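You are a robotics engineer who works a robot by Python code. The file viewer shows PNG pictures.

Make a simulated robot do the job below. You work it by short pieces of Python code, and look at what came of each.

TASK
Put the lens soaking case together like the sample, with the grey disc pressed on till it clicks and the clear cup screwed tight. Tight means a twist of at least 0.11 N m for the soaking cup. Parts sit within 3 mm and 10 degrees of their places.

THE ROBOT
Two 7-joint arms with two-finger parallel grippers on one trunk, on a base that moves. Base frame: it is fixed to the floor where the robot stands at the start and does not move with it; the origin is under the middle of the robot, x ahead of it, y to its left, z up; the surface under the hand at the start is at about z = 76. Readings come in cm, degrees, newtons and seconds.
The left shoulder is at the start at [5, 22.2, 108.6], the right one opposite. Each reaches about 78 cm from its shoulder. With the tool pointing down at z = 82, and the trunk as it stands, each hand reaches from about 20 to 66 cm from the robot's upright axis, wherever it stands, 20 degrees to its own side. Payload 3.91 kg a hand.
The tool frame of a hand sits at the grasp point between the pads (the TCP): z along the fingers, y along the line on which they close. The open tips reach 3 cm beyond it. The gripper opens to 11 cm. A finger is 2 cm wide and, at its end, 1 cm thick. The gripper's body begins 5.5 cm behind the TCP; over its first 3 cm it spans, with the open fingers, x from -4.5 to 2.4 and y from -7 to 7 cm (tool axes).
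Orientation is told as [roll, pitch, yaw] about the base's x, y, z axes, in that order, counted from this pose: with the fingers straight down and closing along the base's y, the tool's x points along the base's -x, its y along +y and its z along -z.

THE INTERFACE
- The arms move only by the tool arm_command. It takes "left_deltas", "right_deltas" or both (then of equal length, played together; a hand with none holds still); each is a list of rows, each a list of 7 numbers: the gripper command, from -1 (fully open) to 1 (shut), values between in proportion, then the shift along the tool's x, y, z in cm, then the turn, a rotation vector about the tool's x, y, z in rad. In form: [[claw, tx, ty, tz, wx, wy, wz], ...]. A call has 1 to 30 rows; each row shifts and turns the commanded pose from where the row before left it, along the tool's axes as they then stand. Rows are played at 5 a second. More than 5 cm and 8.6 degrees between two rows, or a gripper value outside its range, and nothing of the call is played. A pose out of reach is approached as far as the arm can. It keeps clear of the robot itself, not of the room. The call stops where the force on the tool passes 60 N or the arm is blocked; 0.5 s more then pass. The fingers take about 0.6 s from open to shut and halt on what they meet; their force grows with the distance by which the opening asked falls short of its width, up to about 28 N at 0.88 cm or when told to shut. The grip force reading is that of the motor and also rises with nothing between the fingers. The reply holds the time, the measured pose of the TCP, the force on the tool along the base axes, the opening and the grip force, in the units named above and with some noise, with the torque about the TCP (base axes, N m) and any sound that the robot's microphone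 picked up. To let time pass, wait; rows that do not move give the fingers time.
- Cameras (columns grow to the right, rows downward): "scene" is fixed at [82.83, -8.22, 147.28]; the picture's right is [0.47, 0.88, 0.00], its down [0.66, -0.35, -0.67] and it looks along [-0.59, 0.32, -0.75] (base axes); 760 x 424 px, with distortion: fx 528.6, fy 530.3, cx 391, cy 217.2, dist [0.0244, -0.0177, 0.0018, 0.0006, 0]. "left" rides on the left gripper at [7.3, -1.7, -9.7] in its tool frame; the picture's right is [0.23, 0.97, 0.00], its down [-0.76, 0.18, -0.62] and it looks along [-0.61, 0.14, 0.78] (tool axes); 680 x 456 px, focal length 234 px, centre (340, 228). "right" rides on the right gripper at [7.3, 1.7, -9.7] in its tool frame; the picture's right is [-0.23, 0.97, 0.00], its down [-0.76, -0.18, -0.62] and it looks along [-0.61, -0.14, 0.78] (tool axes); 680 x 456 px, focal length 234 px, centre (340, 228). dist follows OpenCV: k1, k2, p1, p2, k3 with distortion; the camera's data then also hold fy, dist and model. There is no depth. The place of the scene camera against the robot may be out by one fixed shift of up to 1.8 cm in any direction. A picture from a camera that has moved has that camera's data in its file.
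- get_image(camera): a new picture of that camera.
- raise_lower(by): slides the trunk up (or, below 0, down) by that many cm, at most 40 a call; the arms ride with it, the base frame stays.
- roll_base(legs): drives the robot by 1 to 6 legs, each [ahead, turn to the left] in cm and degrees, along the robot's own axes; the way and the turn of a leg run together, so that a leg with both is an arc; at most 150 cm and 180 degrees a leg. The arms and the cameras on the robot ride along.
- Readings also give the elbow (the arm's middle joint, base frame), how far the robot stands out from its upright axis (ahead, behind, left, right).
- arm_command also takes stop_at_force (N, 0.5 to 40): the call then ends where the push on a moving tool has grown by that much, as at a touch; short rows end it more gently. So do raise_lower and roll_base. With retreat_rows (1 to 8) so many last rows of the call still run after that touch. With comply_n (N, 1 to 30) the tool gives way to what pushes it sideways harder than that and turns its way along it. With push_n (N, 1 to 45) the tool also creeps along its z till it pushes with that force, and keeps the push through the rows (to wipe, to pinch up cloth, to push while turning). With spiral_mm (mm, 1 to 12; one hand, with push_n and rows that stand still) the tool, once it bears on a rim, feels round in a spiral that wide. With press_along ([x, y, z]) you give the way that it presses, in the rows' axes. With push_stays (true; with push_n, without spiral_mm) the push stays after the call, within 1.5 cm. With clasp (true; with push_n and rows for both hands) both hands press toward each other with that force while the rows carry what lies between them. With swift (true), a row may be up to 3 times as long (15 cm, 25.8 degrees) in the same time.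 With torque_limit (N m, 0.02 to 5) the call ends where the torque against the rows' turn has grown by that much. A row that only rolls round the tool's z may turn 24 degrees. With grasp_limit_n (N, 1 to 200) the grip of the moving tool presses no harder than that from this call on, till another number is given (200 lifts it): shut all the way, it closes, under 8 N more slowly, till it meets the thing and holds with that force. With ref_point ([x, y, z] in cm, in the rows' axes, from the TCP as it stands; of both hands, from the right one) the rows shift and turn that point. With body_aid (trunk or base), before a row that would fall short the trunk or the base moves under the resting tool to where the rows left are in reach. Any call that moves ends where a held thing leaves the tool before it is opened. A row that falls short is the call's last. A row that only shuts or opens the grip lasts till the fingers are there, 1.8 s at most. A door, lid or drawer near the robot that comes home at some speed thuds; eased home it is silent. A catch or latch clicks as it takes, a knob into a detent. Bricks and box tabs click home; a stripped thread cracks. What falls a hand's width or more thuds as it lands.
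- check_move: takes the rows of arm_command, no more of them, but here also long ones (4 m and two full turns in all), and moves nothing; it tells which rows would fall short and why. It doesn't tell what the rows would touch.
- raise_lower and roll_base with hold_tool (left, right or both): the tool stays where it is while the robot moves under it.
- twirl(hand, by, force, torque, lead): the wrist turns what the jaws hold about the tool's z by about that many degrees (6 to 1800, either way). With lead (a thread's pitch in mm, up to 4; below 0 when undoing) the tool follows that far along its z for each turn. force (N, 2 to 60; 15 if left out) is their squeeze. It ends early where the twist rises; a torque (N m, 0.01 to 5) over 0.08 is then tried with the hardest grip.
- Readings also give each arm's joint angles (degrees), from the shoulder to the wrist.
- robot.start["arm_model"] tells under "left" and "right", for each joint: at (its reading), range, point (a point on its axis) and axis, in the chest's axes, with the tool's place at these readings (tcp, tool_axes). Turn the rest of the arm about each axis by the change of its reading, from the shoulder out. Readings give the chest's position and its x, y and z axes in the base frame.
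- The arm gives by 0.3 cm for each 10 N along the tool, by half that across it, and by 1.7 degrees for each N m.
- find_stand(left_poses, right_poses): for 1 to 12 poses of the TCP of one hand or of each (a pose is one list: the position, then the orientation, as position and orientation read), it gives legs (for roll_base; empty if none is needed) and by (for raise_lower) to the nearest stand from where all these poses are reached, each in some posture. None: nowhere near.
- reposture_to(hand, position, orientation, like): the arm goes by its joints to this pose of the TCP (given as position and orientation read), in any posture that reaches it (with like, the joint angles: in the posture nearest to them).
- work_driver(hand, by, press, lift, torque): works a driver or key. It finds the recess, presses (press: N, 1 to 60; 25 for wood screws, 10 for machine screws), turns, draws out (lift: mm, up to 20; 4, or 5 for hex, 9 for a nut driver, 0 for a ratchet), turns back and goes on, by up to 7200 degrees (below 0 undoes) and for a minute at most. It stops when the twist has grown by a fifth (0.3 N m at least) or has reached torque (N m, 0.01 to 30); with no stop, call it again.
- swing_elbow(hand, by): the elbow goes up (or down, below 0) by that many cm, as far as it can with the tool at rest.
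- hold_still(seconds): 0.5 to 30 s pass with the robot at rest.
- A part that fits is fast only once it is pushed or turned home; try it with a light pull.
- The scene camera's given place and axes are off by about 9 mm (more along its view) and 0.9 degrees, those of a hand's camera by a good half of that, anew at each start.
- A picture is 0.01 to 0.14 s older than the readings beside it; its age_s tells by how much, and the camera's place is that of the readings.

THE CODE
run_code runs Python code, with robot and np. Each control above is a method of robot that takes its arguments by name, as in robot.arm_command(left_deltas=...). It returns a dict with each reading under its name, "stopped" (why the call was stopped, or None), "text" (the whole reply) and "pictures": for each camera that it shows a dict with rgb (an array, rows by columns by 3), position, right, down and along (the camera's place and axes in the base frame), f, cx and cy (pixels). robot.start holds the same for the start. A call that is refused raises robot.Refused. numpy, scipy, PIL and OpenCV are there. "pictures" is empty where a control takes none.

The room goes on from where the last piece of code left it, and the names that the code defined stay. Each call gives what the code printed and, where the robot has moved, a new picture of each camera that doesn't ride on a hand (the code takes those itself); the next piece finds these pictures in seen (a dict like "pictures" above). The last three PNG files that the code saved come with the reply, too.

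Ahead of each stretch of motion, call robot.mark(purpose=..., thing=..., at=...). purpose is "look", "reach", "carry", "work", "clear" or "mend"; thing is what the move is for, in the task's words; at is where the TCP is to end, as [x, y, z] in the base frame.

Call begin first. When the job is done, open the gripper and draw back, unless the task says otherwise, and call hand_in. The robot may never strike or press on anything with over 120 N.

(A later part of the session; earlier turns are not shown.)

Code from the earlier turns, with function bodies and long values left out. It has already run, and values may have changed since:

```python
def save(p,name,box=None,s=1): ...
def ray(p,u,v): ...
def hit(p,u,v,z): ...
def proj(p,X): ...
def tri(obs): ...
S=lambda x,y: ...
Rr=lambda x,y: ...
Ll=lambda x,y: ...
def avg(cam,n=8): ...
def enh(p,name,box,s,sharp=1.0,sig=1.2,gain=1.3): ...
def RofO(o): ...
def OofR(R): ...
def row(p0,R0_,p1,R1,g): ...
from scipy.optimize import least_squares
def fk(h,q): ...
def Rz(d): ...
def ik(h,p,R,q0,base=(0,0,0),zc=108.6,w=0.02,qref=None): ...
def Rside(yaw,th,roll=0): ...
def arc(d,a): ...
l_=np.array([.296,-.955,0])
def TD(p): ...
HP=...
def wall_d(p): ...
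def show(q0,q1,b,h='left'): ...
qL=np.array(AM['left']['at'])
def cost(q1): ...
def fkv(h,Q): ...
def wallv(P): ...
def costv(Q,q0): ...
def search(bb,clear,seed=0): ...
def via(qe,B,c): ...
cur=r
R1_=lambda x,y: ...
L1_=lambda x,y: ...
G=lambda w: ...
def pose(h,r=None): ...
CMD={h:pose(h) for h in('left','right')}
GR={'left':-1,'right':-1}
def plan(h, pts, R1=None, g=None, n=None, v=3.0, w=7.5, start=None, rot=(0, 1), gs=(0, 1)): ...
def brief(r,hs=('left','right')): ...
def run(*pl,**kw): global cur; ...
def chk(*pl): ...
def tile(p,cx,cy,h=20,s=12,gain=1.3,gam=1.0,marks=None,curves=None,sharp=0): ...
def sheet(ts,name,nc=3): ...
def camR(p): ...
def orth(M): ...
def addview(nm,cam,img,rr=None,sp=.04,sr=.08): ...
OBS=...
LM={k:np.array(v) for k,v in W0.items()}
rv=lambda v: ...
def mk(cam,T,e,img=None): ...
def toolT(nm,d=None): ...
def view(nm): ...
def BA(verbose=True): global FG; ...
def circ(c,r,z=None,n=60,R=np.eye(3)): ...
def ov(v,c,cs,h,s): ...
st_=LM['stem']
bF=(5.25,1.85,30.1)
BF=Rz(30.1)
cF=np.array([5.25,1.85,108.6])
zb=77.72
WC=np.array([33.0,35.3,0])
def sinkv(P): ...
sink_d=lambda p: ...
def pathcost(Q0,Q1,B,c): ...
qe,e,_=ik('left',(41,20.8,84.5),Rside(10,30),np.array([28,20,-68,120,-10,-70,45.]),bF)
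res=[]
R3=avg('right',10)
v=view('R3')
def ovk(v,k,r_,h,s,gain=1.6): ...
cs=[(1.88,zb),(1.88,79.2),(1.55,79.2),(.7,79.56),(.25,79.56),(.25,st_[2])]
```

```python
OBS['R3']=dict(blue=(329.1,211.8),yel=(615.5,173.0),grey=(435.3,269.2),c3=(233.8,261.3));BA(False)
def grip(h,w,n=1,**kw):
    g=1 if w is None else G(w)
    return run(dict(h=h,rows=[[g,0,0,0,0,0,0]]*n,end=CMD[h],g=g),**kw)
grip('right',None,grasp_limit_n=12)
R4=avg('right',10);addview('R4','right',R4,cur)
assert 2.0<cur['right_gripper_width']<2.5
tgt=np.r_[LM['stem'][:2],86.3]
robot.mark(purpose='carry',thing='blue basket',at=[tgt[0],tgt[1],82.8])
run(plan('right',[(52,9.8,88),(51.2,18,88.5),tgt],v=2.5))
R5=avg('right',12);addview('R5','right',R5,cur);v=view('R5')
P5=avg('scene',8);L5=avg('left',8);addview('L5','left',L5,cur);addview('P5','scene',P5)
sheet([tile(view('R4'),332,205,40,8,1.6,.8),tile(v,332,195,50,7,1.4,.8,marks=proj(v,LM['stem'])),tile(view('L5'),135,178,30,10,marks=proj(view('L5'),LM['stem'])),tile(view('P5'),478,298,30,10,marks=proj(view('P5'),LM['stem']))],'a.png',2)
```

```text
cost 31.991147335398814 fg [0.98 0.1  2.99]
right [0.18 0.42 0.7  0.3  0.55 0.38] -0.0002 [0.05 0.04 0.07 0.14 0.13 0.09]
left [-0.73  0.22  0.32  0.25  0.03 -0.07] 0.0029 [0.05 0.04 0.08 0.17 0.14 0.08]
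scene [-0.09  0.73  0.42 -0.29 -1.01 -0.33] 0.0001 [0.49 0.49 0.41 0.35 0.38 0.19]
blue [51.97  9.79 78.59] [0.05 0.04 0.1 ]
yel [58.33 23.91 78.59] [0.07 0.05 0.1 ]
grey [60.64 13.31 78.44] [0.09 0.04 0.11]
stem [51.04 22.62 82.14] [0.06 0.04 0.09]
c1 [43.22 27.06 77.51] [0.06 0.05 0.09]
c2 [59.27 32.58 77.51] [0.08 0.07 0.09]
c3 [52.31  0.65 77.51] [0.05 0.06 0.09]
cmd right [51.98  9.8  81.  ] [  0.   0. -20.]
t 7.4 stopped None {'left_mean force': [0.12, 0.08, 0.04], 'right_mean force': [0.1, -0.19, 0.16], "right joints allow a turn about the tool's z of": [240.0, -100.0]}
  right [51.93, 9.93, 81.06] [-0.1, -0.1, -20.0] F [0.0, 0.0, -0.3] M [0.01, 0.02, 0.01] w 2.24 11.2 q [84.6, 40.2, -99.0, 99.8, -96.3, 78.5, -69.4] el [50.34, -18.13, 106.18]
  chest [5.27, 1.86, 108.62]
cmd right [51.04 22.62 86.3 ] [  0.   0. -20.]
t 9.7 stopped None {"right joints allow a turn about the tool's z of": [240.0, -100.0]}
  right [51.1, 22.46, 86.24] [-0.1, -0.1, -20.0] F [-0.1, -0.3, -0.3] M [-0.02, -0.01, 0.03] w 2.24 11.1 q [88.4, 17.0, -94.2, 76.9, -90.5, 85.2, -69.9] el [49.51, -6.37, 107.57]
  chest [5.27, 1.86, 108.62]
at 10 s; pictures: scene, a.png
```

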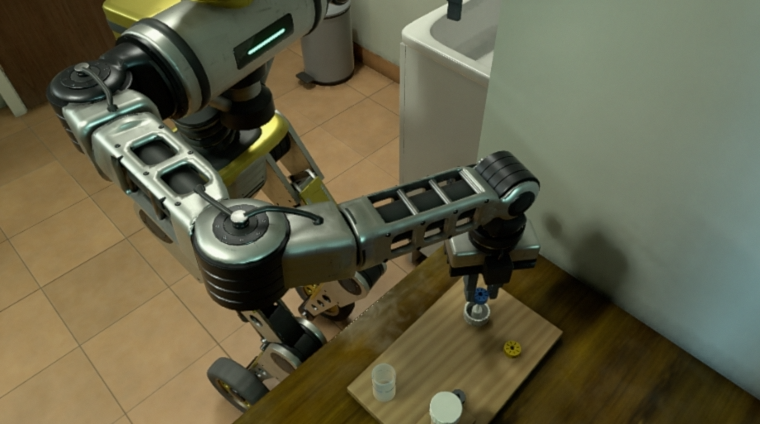

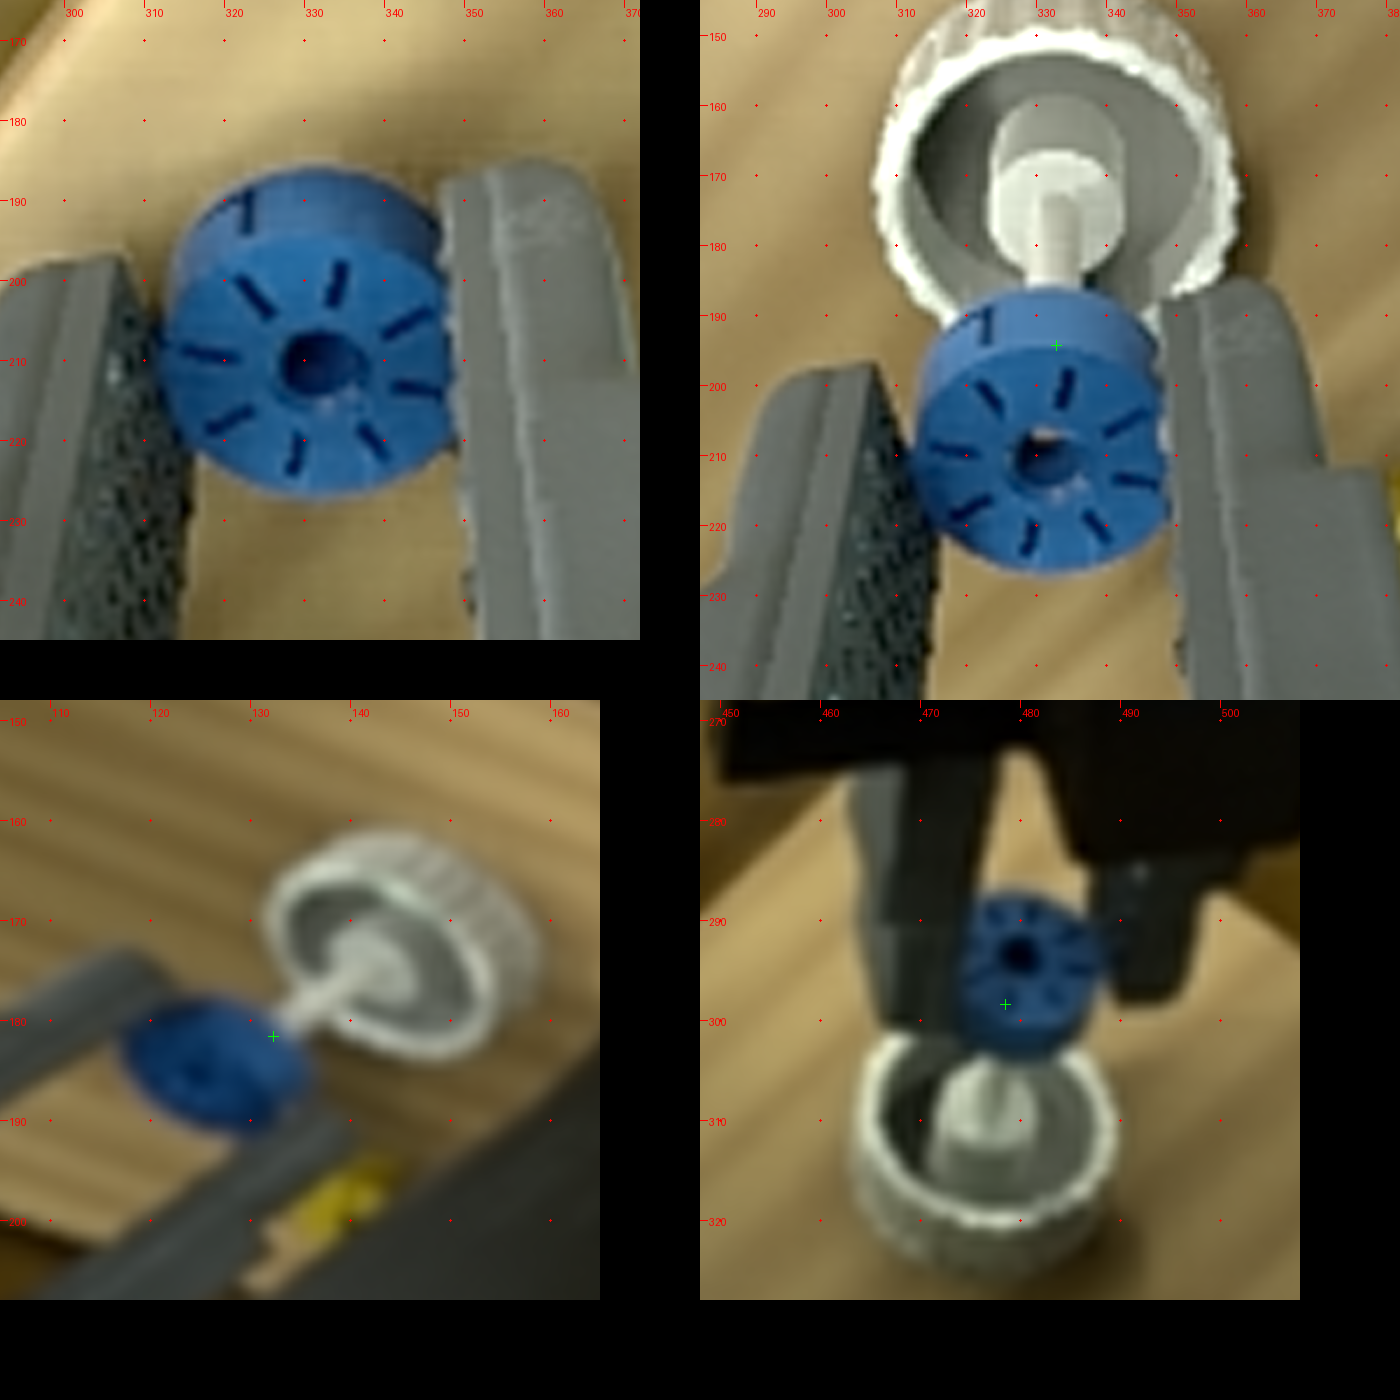

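```python
from scipy.ndimage import map_coordinates
def fitc(v,c,r_,rng_=2.5,R=np.eye(3),mask=None,freer=True,sign=0):
    c=np.array(c,float);a=v['f32']
    for it in range(3):
        X=circ(c,r_,n=73,R=R)[:-1];uv=proj(v,X);tg=np.roll(uv,-1,0)-np.roll(uv,1,0);nn=np.stack([tg[:,1],-tg[:,0]],1);nn/=np.linalg.norm(nn,axis=1)[:,None]
        nn*=np.sign(((uv-uv.mean(0))*nn).sum(1))[:,None]
        ts=np.arange(-rng_,rng_+.01,.1) if it==0 else np.arange(-1.5,1.51,.1)
        sm=lambda o:np.stack([map_coordinates(a[...,k],[uv[:,1,None]+nn[:,1,None]*(ts+o),uv[:,0,None]+nn[:,0,None]*(ts+o)],order=3,mode='nearest') for k in range(3)],-1)
        dd=sm(-.6)-sm(.6);g=np.linalg.norm(dd,axis=-1) if sign==0 else sign*dd.sum(-1)
        j=g.argmax(1);w=g.max(1);ok=(j>0)&(j<len(ts)-1)&(w>.25*np.median(w))&(uv.min(1)>2)
        if mask is not None: ok&=mask(uv)
        pts=(uv+nn*ts[j][:,None])[ok];H=[]
        for u in pts:
            o,d=ray(v,*u);H.append(R.T@(o+d*((c-o)@R[:,2])/(d@R[:,2])-c))
        H=np.array(H)[:,:2]
        s=least_squares(lambda x:np.linalg.norm(H-x[:2],axis=1)-(x[2] if freer else r_),[0,0,r_],loss='cauchy',f_scale=.02)
        c=c+R@np.r_[s.x[:2],0];r_=s.x[2]
    return c,r_,proj(v,c)[0],np.median(np.abs(s.fun))
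LM['sh']=np.r_[LM['stem'][:2],79.42];ts=[]
for nm in ['R0','R1','R2','R3','R5']:
    vv=view(nm);c,r_,uv,e=fitc(vv,LM['sh'],.7,sign=1);print(nm,c,round(r_,3),uv,round(e,3));OBS.setdefault(nm,{})['sh']=tuple(uv)
    ts.append(tile(vv,*uv,*((30,6) if nm in('R2','R3') else (15,12)),1.0,curves=[proj(vv,circ(c,r_))]))
v=view('R5');T=toolT('R5');hz=LM['blue'][2]-toolT('R3')[0][2]
c,r_,uv,e=fitc(v,hit(v,331.7,211,T[0][2]+hz),1.18,mask=lambda u:u[:,0]<346);print('held',c,r_,uv,e);ts.append(tile(v,*uv,30,6,curves=[proj(v,circ(c,r_))]))
LM['hb']=c;OBS['R5']['hb']=tuple(uv);OBS['P0']['hb']=(479.9,293.3);OBS['L1']['hb']=(124.8,184.9)
c,r_,uv,e=fitc(v,LM['yel'],1.18);print('yel',c,r_,uv,e);ts.append(tile(v,*uv,30,6,curves=[proj(v,circ(c,r_))]))
sheet(ts,'a.png',4);BA()
```

```text
R0 [51.05 22.62 79.42] 0.718 [570.02 106.64] 0.01
R1 [51.06 22.63 79.42] 0.724 [355.66 149.15] 0.015
R2 [51.06 22.63 79.42] 0.71 [516.66  18.49] 0.005
R3 [51.07 22.59 79.42] 0.702 [606.1   46.18] 0.003
R5 [51.03 22.57 79.42] 0.717 [332.79 175.69] 0.008
held [51.17 22.46 83.79] 1.1533819362040594 [331.62 211.47] 0.008193060835279375
yel [58.33 23.84 78.59] 1.1707543361995432 [389.76 226.5 ] 0.015721125923221946
R0 {'blue': [-0.1, -0.2], 'yel': [0.1, 0.0], 'grey': [0.1, 0.2], 'stem': [0.2, 0.3], 'c1': [-0.1, -0.2], 'c2': [-0.1, -0.1], 'c3': [0.1, -0.1], 'sh': [-0.1, 0.1]} [ 0.03 -0.03  0.06 -0.06 -0.03 -0.03]
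R1 {'blue': [-0.1, -0.0], 'yel': [0.0, 0.0], 'grey': [0.3, 0.0], 'stem': [0.3, -0.2], 'c1': [-0.0, 0.2], 'c2': [-0.2, 0.0], 'c3': [-0.1, -0.0], 'sh': [-0.1, -0.0]} [ 0.    0.02 -0.02 -0.01 -0.01 -0.02]
R2 {'blue': [0.1, -0.1], 'yel': [0.1, -0.0], 'grey': [0.1, -0.0], 'stem': [-0.1, 0.1], 'c2': [0.1, -0.2], 'c3': [-0.2, -0.2], 'sh': [-0.3, 0.2]} [-0.03 -0.02 -0.03  0.03 -0.    0.06]
P0 {'blue': [-0.1, -0.2], 'yel': [0.2, -0.1], 'stem': [0.1, -0.2], 'c1': [-0.1, -0.0], 'c2': [-0.0, 0.3], 'c3': [0.1, 0.1], 'hb': [-0.2, 0.1]} [-0.  0.  0. -0. -0.  0.]
L0 {'yel': [0.3, 0.0], 'grey': [0.2, -0.2], 'c1': [-0.2, -0.0], 'c2': [-0.4, 0.2]} [ 0.06 -0.01 -0.1   0.05  0.02 -0.01]
L1 {'blue': [-0.2, -0.1], 'grey': [0.1, -0.4], 'stem': [0.1, -0.3], 'c1': [0.1, 0.3], 'hb': [0.0, 1.0]} [ 0.01  0.02  0.04 -0.01 -0.02 -0.04]
R3 {'blue': [0.1, 0.2], 'yel': [-0.2, 0.0], 'grey': [-0.2, 0.2], 'c3': [0.1, 0.1], 'sh': [0.1, -0.2]} [ 0.01  0.    0.03 -0.03  0.01  0.02]
R5 {'sh': [0.2, 0.1], 'hb': [-0.1, -0.1]} [ 0.01  0.01 -0.    0.01 -0.01 -0.  ]
r [-0.3 -0.3] r [0.  0.1] r [-0.   0.6] r [ 0.1 -0.3] r [-0.  -0.2] r [ 0.2 -0.1] r [-0.   0.3] l [-0.5  0.2] l [ 0.6 -0.2] l [ 0.5 -0.3] l [-0.6  0.2] 
cost 39.969814661125085 fg [0.98 0.1  2.99]
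right [0.2  0.42 0.69 0.27 0.58 0.37] 0.0009 [0.05 0.03 0.07 0.14 0.12 0.08]
left [-0.73  0.23  0.32  0.25  0.03 -0.08] 0.0029 [0.05 0.04 0.07 0.16 0.14 0.08]
scene [-0.26  0.51  0.26 -0.27 -0.83 -0.43] 0.0001 [0.46 0.46 0.4  0.35 0.35 0.17]
blue [51.96  9.79 78.61] [0.05 0.04 0.09]
yel [58.3  23.9  78.62] [0.06 0.04 0.09]
grey [60.62 13.31 78.45] [0.08 0.04 0.1 ]
stem [51.03 22.6  82.15] [0.05 0.04 0.09]
c1 [43.22 27.04 77.53] [0.05 0.04 0.09]
c2 [59.24 32.56 77.53] [0.07 0.06 0.09]
c3 [52.31  0.65 77.53] [0.05 0.06 0.09]
sh [51.05 22.59 79.44] [0.05 0.03 0.09]
hb [51.18 22.46 83.75] [0.05 0.04 0.09]
at 10 s; pictures: a.png
```

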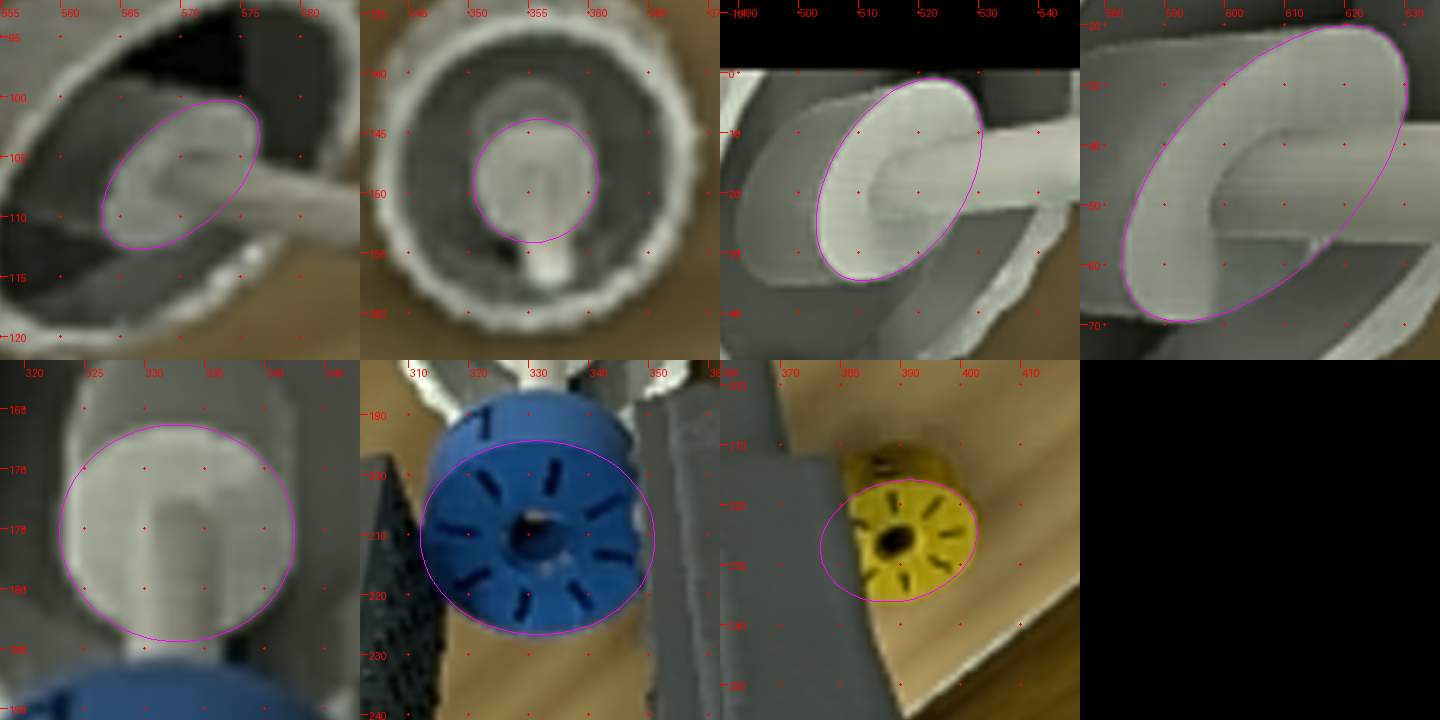

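```python
def rel(h,d,**kw): return plan(h,[CMD[h][0]+np.array(d,float)],**kw)
run(rel('right',(-.13,.13,-.5),n=2))
R6=avg('right',12);addview('R6','right',R6,cur);v=view('R6');T=toolT('R6')
cs_,r_,uv,e=fitc(v,LM['sh'],.715,sign=1,mask=lambda u:u[:,1]<184);print('shoulder',cs_,r_,e)
ch,r_,uv,e=fitc(v,hit(v,331.6,211.3,T[0][2]+hz-.02),1.16,mask=lambda u:u[:,0]<346);print('held',ch,r_,uv,e,'need',cs_-ch)
sheet([tile(v,332,195,50,8,1.3,.9,curves=[proj(v,circ(cs_,.715)),proj(v,circ(ch,r_))])],'a.png')
```

```text
cmd right [50.91 22.75 85.8 ] [  0.   0. -20.]
t 10.6 stopped None {"right joints allow a turn about the tool's z of": [240.0, -100.0]}
  right [51.0, 22.81, 85.9] [-0.1, -0.1, -20.0] F [-0.1, 0.4, 0.1] M [-0.02, 0.02, 0.0] w 2.24 11.1 q [88.0, 16.4, -94.4, 76.7, -90.7, 84.9, -69.5] el [49.0, -6.03, 107.56]
  chest [5.27, 1.86, 108.62]
shoulder [51.14 22.68 79.44] 0.7236663198185719 0.007283224492284135
held [51.08 22.8  83.43] 1.1566959344792656 [331.63 211.48] 0.007460247476150039 need [ 0.06 -0.12 -3.98]
at 11 s; pictures: scene, a.png
```

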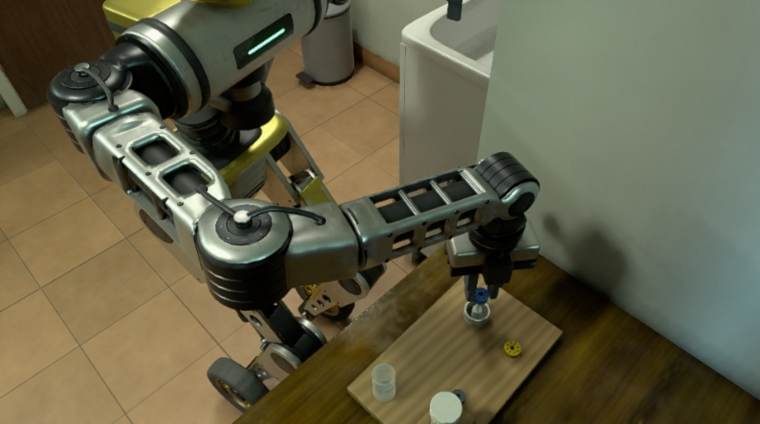

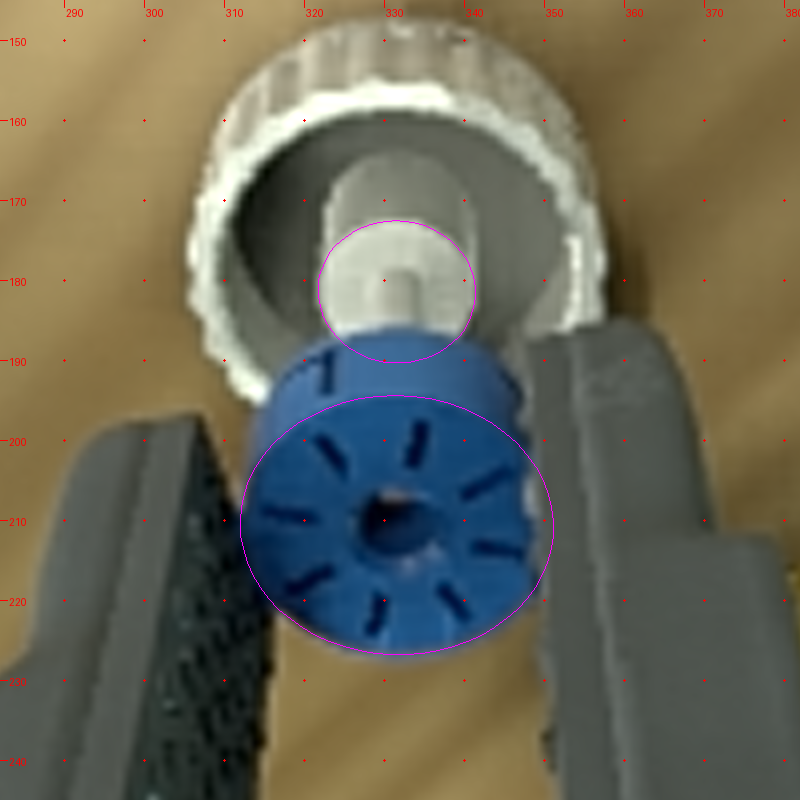

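```python
cs_,r_,uv,e=fitc(v,LM['sh'],.717,sign=1,mask=lambda u:u[:,1]<184,freer=False);print('shoulder',cs_,'need',cs_-ch)
def seq(h,ds,g=None):
    p,R=CMD[h];g=GR[h] if g is None else g;rows=[]
    for d in ds: rows.append([float(x) for x in row(p,R,p+np.array(d,float),R,g)]);p=p+np.array(d,float)
    return dict(h=h,rows=rows,end=(p,R),g=g)
run(seq('right',[(.04,-.09,-.1)]+[(0,0,-.2)]*3+[(0,0,-.4)]*5+[(0,0,-.2)]),stop_at_force=4)
R7=avg('right',8);addview('R7','right',R7,cur);v=view('R7');P7=avg('scene',8);addview('P7','scene',P7)
sheet([tile(v,332,200,50,7,1.3,.9,marks=proj(v,LM['stem'])),tile(view('P7'),478,305,35,10,marks=proj(view('P7'),LM['stem']))],'a.png')
```

```text
shoulder [51.13 22.68 79.44] need [ 0.05 -0.12 -3.98]
cmd right [50.95 22.66 82.9 ] [  0.   0. -20.]
t 13.1 stopped None {"right joints allow a turn about the tool's z of": [240.0, -100.0]}
  right [51.12, 22.66, 82.99] [0.0, -0.1, -19.8] F [0.4, -0.3, -0.4] M [0.04, 0.01, 0.0] w 2.24 10.9 q [85.2, 15.9, -95.7, 75.2, -92.7, 82.1, -70.3] el [48.91, -5.61, 106.16]
  chest [5.27, 1.87, 108.62]
at 13 s; pictures: scene, a.png
```

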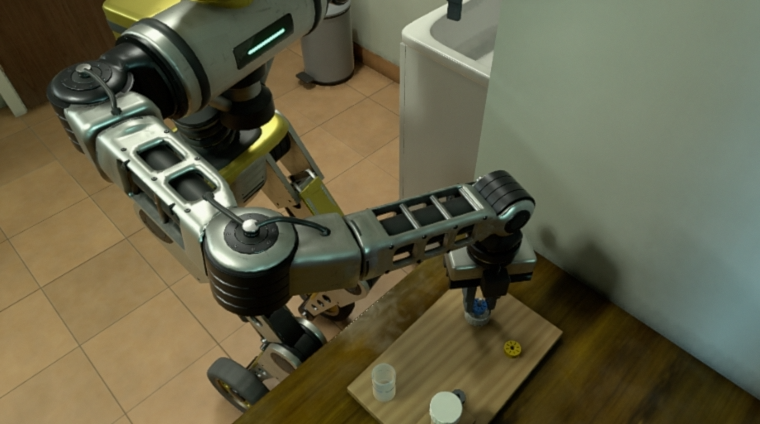

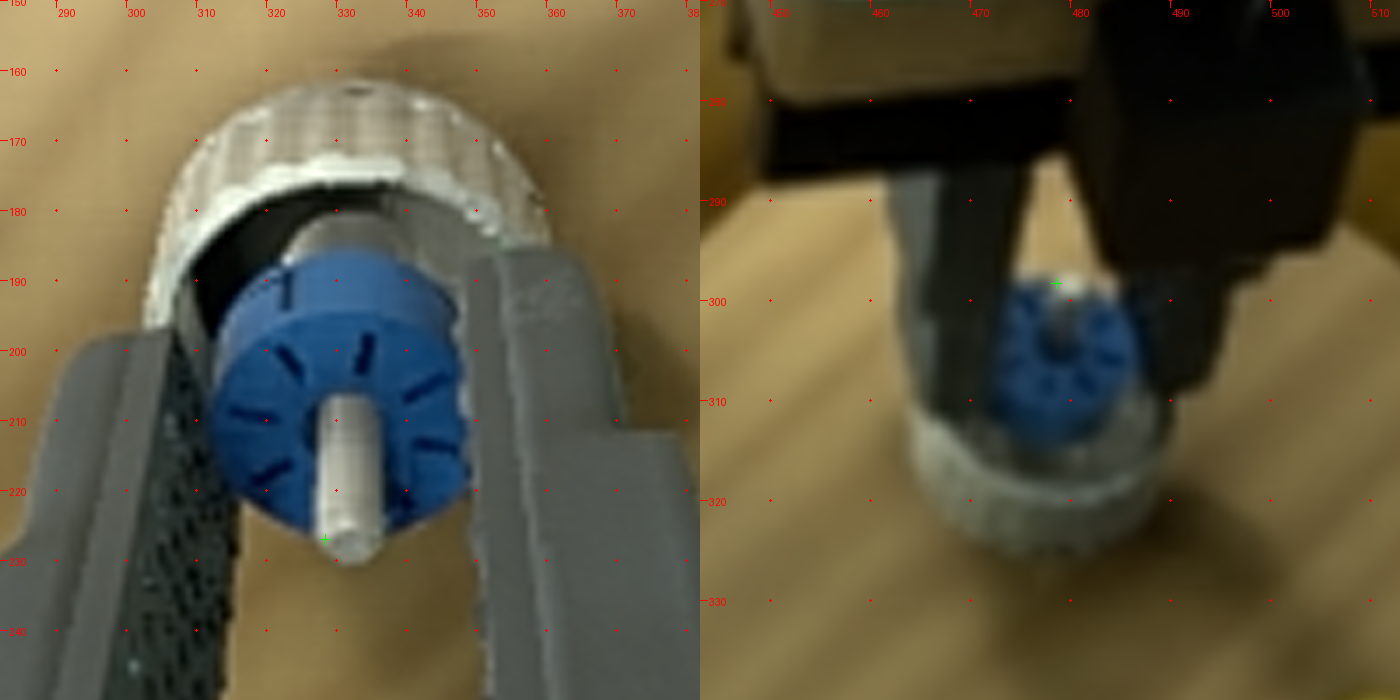

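```python
run(seq('right',[(0,0,-.13)]*2),stop_at_force=2.5)
robot.mark(purpose='clear',thing='blue basket',at=list(CMD['right'][0]))
grip('right',3.6)
R8=avg('right',8);addview('R8','right',R8,cur)
robot.mark(purpose='reach',thing='yellow basket',at=[58.3,23.9,81.0])
p0=CMD['right'][0]
pl=plan('right',[(p0[0],p0[1],88.5),(58.25,23.9,88.5),(58.25,23.9,84.5),(58.25,23.9,81.0)],RofO([0,0,-20]),v=2.2);chk(pl);run(pl)
R9=avg('right',10);addview('R9','right',R9,cur);P9=avg('scene',10);addview('P9','scene',P9);L9=avg('left',10);addview('L9','left',L9,cur)
sheet([tile(view('R8'),332,200,50,6,1.3,.9),ovk(view('R9'),'yel',1.17,50,6,1.3),tile(view('P9'),478,305,25,12,marks=proj(view('P9'),LM['stem'])),tile(view('R9'),*proj(view('R9'),LM['sh'])[0],75,4,marks=proj(view('R9'),LM['stem']))],'a.png',2)
```

```text
cmd right [50.95 22.66 82.64] [  0.   0. -20.]
t 14.2 stopped stopped in row 2 (right hand): the force on the tool changed by as much as was asked; the commanded pose now lies on the row's line, as far along as the tool got {"right joints allow a turn about the tool's z of": [240.0, -100.0], 'stopped in row 2 (right hand)': "the force on the tool changed by as much as was asked; the commanded pose now lies on the row's line, as far along as the tool got"}
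  right [51.1, 22.72, 82.93] [0.0, -0.1, -19.8] F [0.0, -0.2, -0.3] M [-0.04, 0.03, 0.01] w 2.24 10.8 q [85.2, 15.9, -95.8, 75.1, -92.7, 82.1, -70.3] el [48.91, -5.61, 106.16]
  chest [5.27, 1.86, 108.62]
cmd right [51.1  22.72 82.93] [  0.   -0.1 -19.8]
t 14.7 stopped None {'left_mean force': [0.09, 0.12, 0.29], 'right_mean force': [-0.16, 0.43, 0.16], "right joints allow a turn about the tool's z of": [240.0, -100.0]}
  right [51.11, 22.6, 82.96] [-0.1, -0.1, -20.0] F [-0.3, -0.5, -1.0] M [-0.01, 0.01, 0.01] w 3.62 0.0 q [85.2, 16.1, -95.8, 75.5, -92.8, 82.1, -70.1] el [48.94, -5.89, 106.36]
  chest [5.27, 1.87, 108.62]
every row is in reach
cmd right [58.25 23.9  81.  ] [  0.   0. -20.]
t 16.7 stopped None {"right joints allow a turn about the tool's z of": [260.0, -80.0]}
  right [58.28, 23.7, 81.06] [-0.1, -0.1, -20.0] F [0.6, -0.5, -0.3] M [0.01, 0.02, 0.03] w 3.62 0.0 q [82.8, 9.5, -95.0, 51.0, -91.7, 80.8, -87.9] el [47.7, -2.84, 104.9]
  chest [5.27, 1.87, 108.62]
at 17 s; pictures: scene, a.png
```

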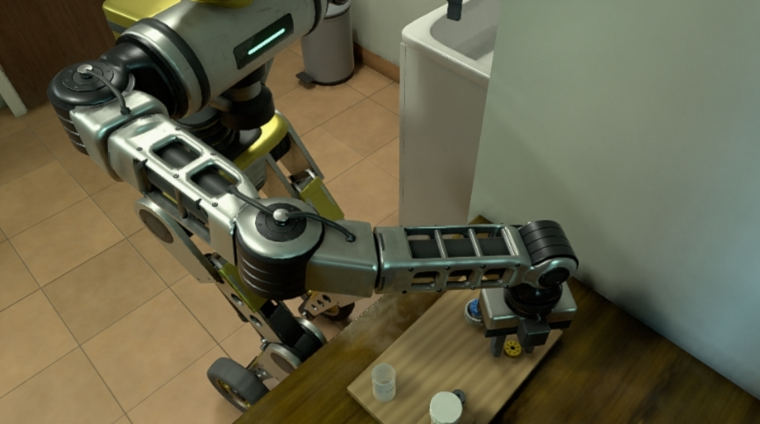

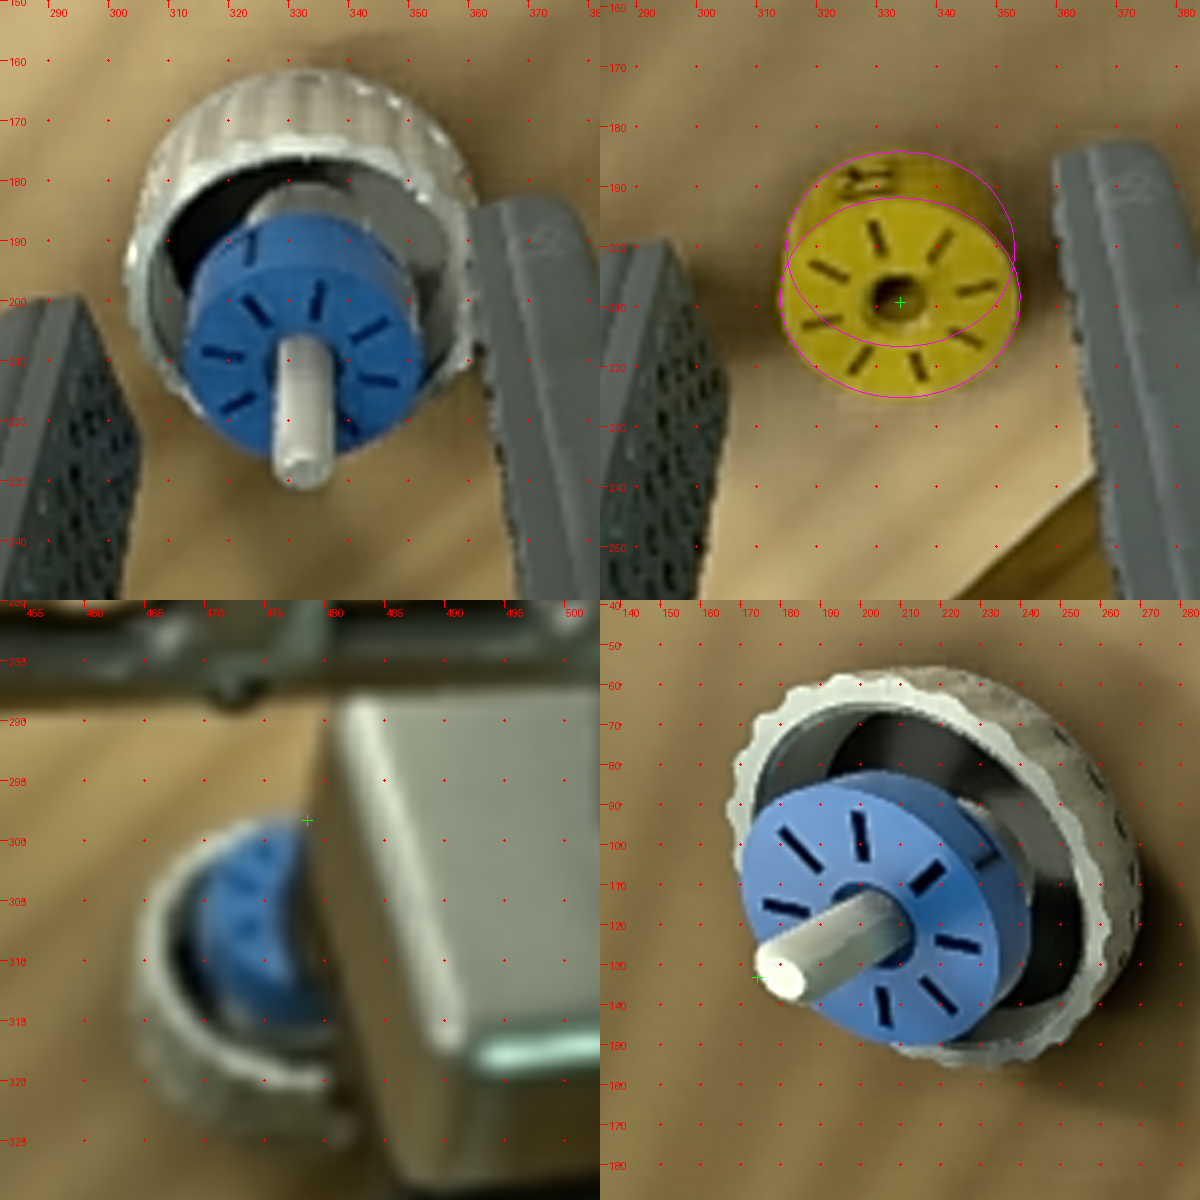

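```python
v8,v9=view('R8'),view('R9')
st2,e=tri([(v8,332.4,227.8),(v9,180.3,133.2),(view('P7'),479.8,298.5)]);print('stem',st2,e,hit(v8,332.4,227.8,82.15),hit(v9,180.3,133.2,82.15),hit(view('P0'),479.8,298.5,82.15))
u8=fitc(v8,np.r_[st2[:2],80.45],1.16);u9=fitc(v9,np.r_[st2[:2],80.45],1.16);print(u8,u9,tri([(v8,*u8[2]),(v9,*u9[2])]))
print('yel',fitc(v9,LM['yel'],1.16))
grip('right',None,grasp_limit_n=12);zpick=(cur['right_position'][2]+81.06)/2
assert 2.0<cur['right_gripper_width']<2.5
R10=avg('right',10);addview('R10','right',R10,cur);v=view('R10')
ch,r_,uvh,e=fitc(v,hit(v,331.6,209,78.6),1.16,mask=lambda u:u[:,0]<346);off=ch-toolT('R10')[0];print('held off',off,uvh,r_,e)
stem=hit(v8,332.4,227.8,82.15)/2+hit(v9,180.3,133.2,82.15)/2
tgt=np.r_[stem[:2]-off[:2],86.0]
robot.mark(purpose='carry',thing='yellow basket',at=[tgt[0],tgt[1],83.9])
run(plan('right',[(58.25,23.9,86.5),(53.5,23,88),tgt],v=2.2))
R11=avg('right',12);addview('R11','right',R11,cur);v=view('R11');P11=avg('scene',10);addview('P11','scene',P11);L11=avg('left',8);addview('L11','left',L11,cur)
T=toolT('R11');ch,r_,uv,e=fitc(v,hit(v,*uvh,T[0][2]+78.6-zpick),1.16,mask=lambda u:u[:,0]<346);print('held',ch,r_,uv,e)
cb,rb,uv,e=fitc(v,np.r_[stem[:2],80.45],1.16,mask=lambda u:u[:,1]<186,freer=False);print('blue',cb,e,'need',cb-ch)
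cr,rr_,uv,e=fitc(v,np.r_[stem[:2],79.15],1.63,mask=lambda u:u[:,1]<186,sign=-1);print('rim',cr,rr_,e,'need',cr-ch)
for nm in['R0','R1','R2','R3','R5']: print(nm,fitc(view(nm),np.r_[LM['sh'][:2],79.15],1.63,sign=-1,rng_=2))
sheet([tile(v,332,195,50,7,1.3,.9,curves=[proj(v,circ(cb,rb)),proj(v,circ(ch,r_)),proj(v,circ(cr,rr_))]),tile(view('P11'),479,302,25,14,marks=proj(view('P11'),[stem,np.r_[stem[:2],ch[2]]]))],'a.png')
```

```text
stem [51.13 22.73 82.16] [0.03, 0.03, 0.0] [51.15 22.7  82.15] [51.13 22.76 82.15] [51.12 22.74 82.15]
(array([51.22, 22.62, 80.45]), np.float64(1.1709389836591624), array([332.3 , 211.26]), np.float64(0.013463054592652401)) (array([51.14, 22.71, 80.45]), np.float64(1.1579682310432224), array([203.09, 120.73]), np.float64(0.00404863336048944)) (array([51.16, 22.69, 80.51]), [0.05, 0.05])
yel (array([58.31, 23.88, 78.62]), np.float64(1.1631479846153427), array([333.75, 209.73]), np.float64(0.007690484000289155))
cmd right [58.25 23.9  81.  ] [  0.   0. -20.]
t 17.9 stopped None {'left_mean force': [0.0, 0.17, -0.01], 'right_mean force': [-0.11, -0.09, 0.05], "right joints allow a turn about the tool's z of": [260.0, -80.0]}
  right [58.33, 23.73, 81.12] [-0.1, -0.1, -20.1] F [0.5, 0.1, -0.5] M [0.01, 0.0, 0.0] w 2.22 11.2 q [82.8, 9.7, -95.1, 51.5, -91.8, 80.8, -87.3] el [47.7, -2.55, 104.72]
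  chest [5.27, 1.86, 108.62]
held off [ 0.05  0.01 -2.52] [331.66 210.59] 1.2107154968625615 0.021695570245228613
cmd right [51.09 22.72 86.  ] [  0.   0. -20.]
t 19.8 stopped None {"right joints allow a turn about the tool's z of": [240.0, -100.0]}
  right [50.99, 22.76, 86.01] [0.0, -0.1, -20.4] F [0.8, -0.2, 0.0] M [0.03, 0.02, -0.01] w 2.22 10.6 q [87.8, 16.4, -93.9, 76.6, -91.0, 85.3, -69.3] el [49.22, -5.77, 107.59]
  chest [5.27, 1.87, 108.62]
held [51.07 22.74 83.52] 1.1649718205249249 [331.39 211.41] 0.013380930663524526
blue [50.98 22.89 80.45] 0.018439782606366695 need [-0.08  0.15 -3.07]
rim [51.28 22.7  79.15] 1.6820008897314118 0.014414867224620709 need [ 0.21 -0.04 -4.37]
R0 (array([51.06, 22.66, 79.15]), np.float64(1.6144771973925025), array([568.7 , 106.18]), np.float64(0.02118341565401738))
R1 (array([51.06, 22.6 , 79.15]), np.float64(1.6129781908405962), array([355.41, 148.45]), np.float64(0.014581426121715979))
R2 (array([51.04, 22.61, 79.15]), np.float64(1.6176160788953267), array([513.64,  18.64]), np.float64(0.005724001074216778))
R3 (array([51.06, 22.6 , 79.15]), np.float64(1.612761464966262), array([599.44,  46.01]), np.float64(0.003959514301284051))
R5 (array([51.04, 22.58, 79.15]), np.float64(1.6359672784106498), array([332.72, 174.02]), np.float64(0.015687612788914174))
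at 20 s; pictures: scene, a.png
```

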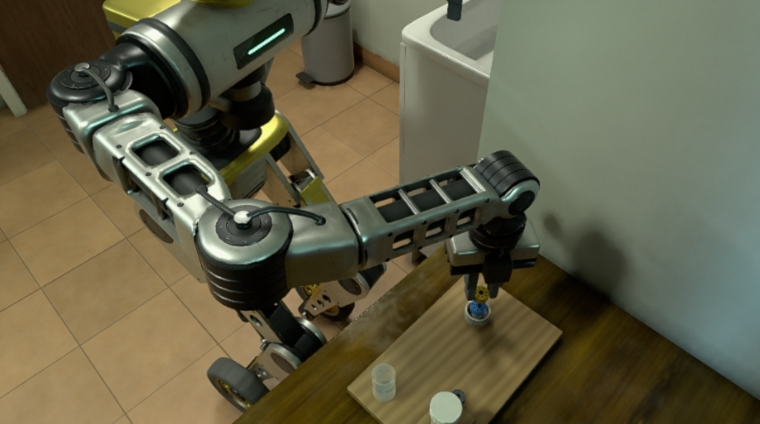

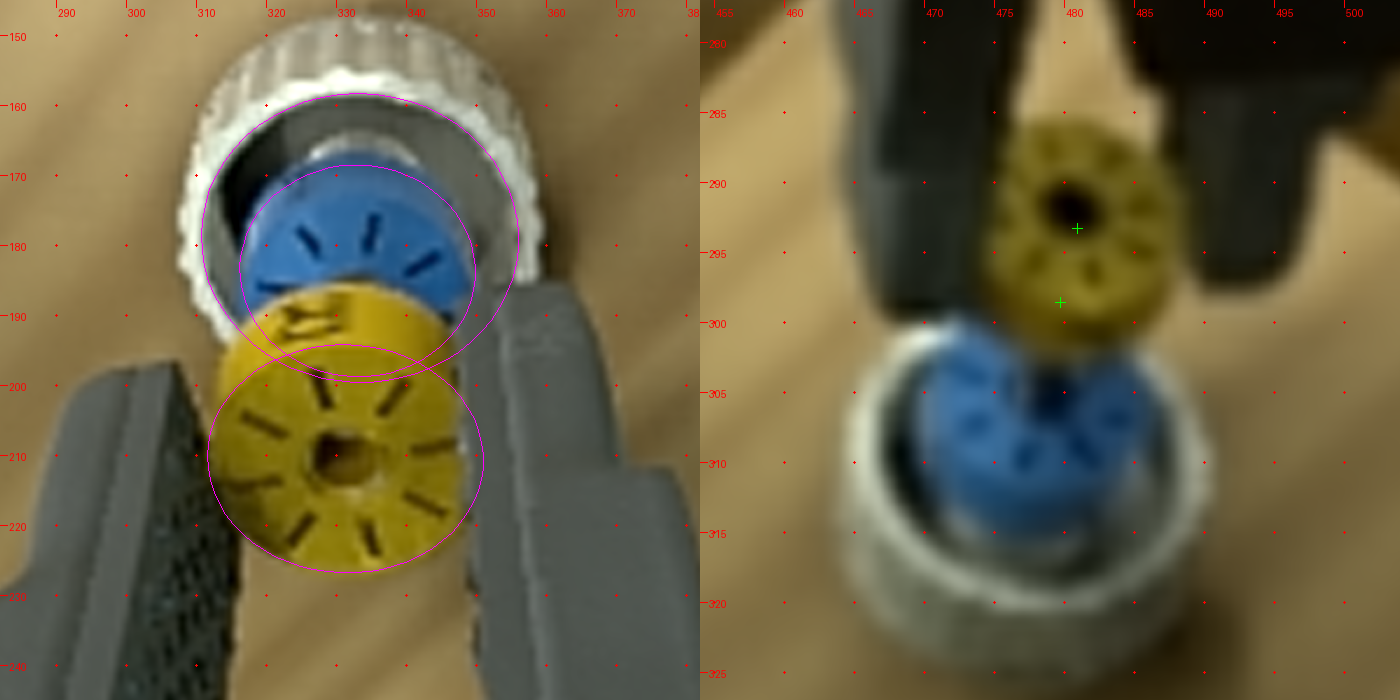

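```python
pl=seq('right',[(.12,-.04,-.1)]+[(0,0,-.2)]*3+[(0,0,-.4)]*3+[(0,0,-.2)]*2)
run(pl,stop_at_force=3.5)
R12=avg('right',8);addview('R12','right',R12,cur);v=view('R12');P12=avg('scene',8);addview('P12','scene',P12)
sheet([tile(v,332,200,50,7,1.3,.9,marks=proj(v,stem)),tile(view('P12'),478,305,25,14,marks=proj(view('P12'),stem))],'a.png')
```

```text
cmd right [51.21 22.68 83.7 ] [  0.   0. -20.]
t 22.3 stopped stopped in row 9 (right hand): the force on the tool changed by as much as was asked; the commanded pose now lies on the row's line, as far along as the tool got {"right joints allow a turn about the tool's z of": [240.0, -100.0], 'stopped in row 9 (right hand)': "the force on the tool changed by as much as was asked; the commanded pose now lies on the row's line, as far along as the tool got"}
  right [51.03, 22.7, 83.94] [0.0, -0.1, -20.4] F [-0.6, 0.0, 0.7] M [0.03, 0.01, 0.0] w 2.22 10.8 q [85.8, 16.3, -94.9, 75.9, -92.5, 83.2, -69.6] el [49.1, -5.58, 106.45]
  chest [5.26, 1.86, 108.62]
at 22 s; pictures: scene, a.png
```

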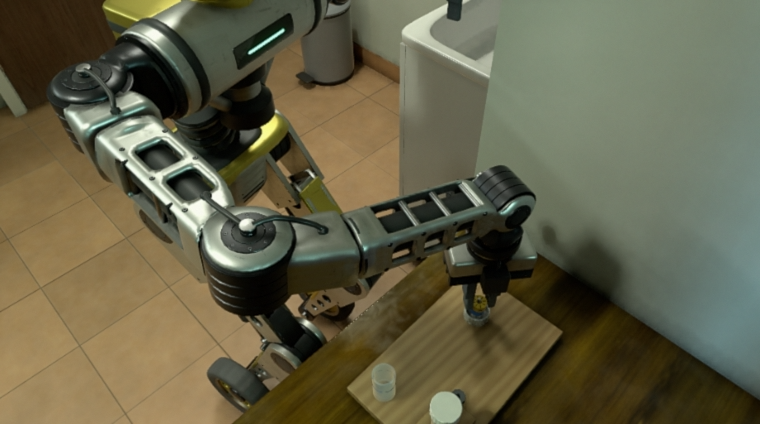

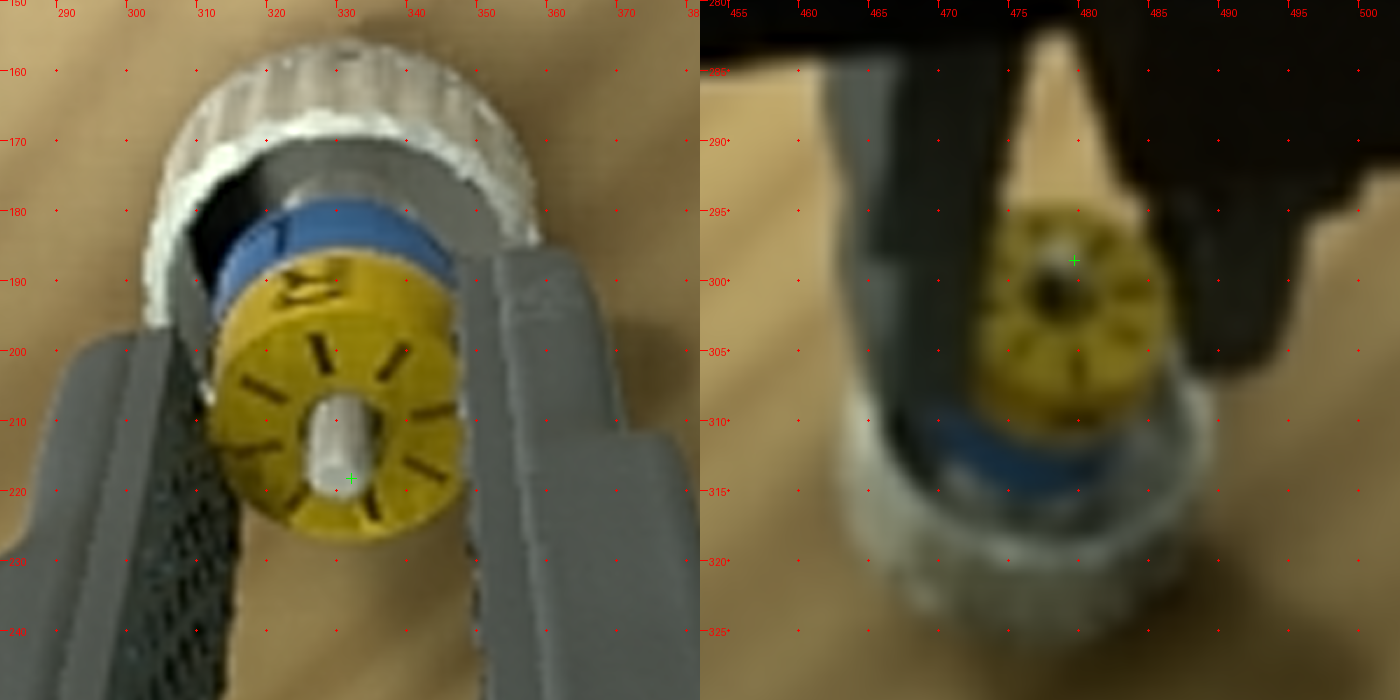

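```python
CMD['right']=(np.array([51.08,22.66,83.92]),RofO([0,0,-20.2]))
robot.mark(purpose='clear',thing='yellow basket',at=list(CMD['right'][0]))
grip('right',3.4)
R13=avg('right',8);addview('R13','right',R13,cur)
robot.mark(purpose='reach',thing='grey disc',at=[60.54,13.55,80.8])
p0=CMD['right'][0]
pl=plan('right',[(p0[0],p0[1],89),(59.5,15,89),(60.54,13.55,84.5)],RofO([0,0,-70.5]),g=G(3.2),v=2.4,rot=(.1,.92));chk(pl);run(pl)
R14=avg('right',10);addview('R14','right',R14,cur);v=view('R14');P14=avg('scene',8);addview('P14','scene',P14);L14=avg('left',8);addview('L14','left',L14,cur)
enh(R14,'r.png',(0,0,680,456),2,0.3,1.2,1.3)
sheet([ovk(v,'grey',.98,50,7),tile(view('P14'),450,330,70,5,1.6,.8)],'a.png')
```

```text
cmd right [51.08 22.66 83.92] [  0.    0.  -20.2]
t 22.9 stopped None {'left_mean force': [0.0, -0.27, -0.15], 'right_mean force': [0.05, -0.24, 0.39], "right joints allow a turn about the tool's z of": [240.0, -100.0]}
  right [51.03, 22.66, 83.82] [0.0, -0.1, -20.4] F [0.3, -0.3, -0.2] M [0.0, 0.0, 0.0] w 3.38 0.1 q [85.8, 16.4, -94.9, 75.9, -92.5, 83.2, -69.7] el [49.1, -5.58, 106.45]
  chest [5.27, 1.86, 108.62]
every row is in reach
cmd right [60.54 13.55 84.5 ] [  0.    0.  -70.5]
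t 25.4 stopped None {"right joints allow a turn about the tool's z of": [210.0, -130.0]}
  right [60.64, 13.38, 84.58] [-0.1, 0.1, -70.5] F [0.3, -0.6, -0.5] M [-0.03, 0.01, 0.04] w 3.12 0.1 q [86.0, 30.8, -93.5, 73.5, -91.7, 83.7, -36.6] el [50.57, -13.09, 106.7]
  chest [5.27, 1.86, 108.62]
at 25 s; pictures: scene, r.png, a.png
```

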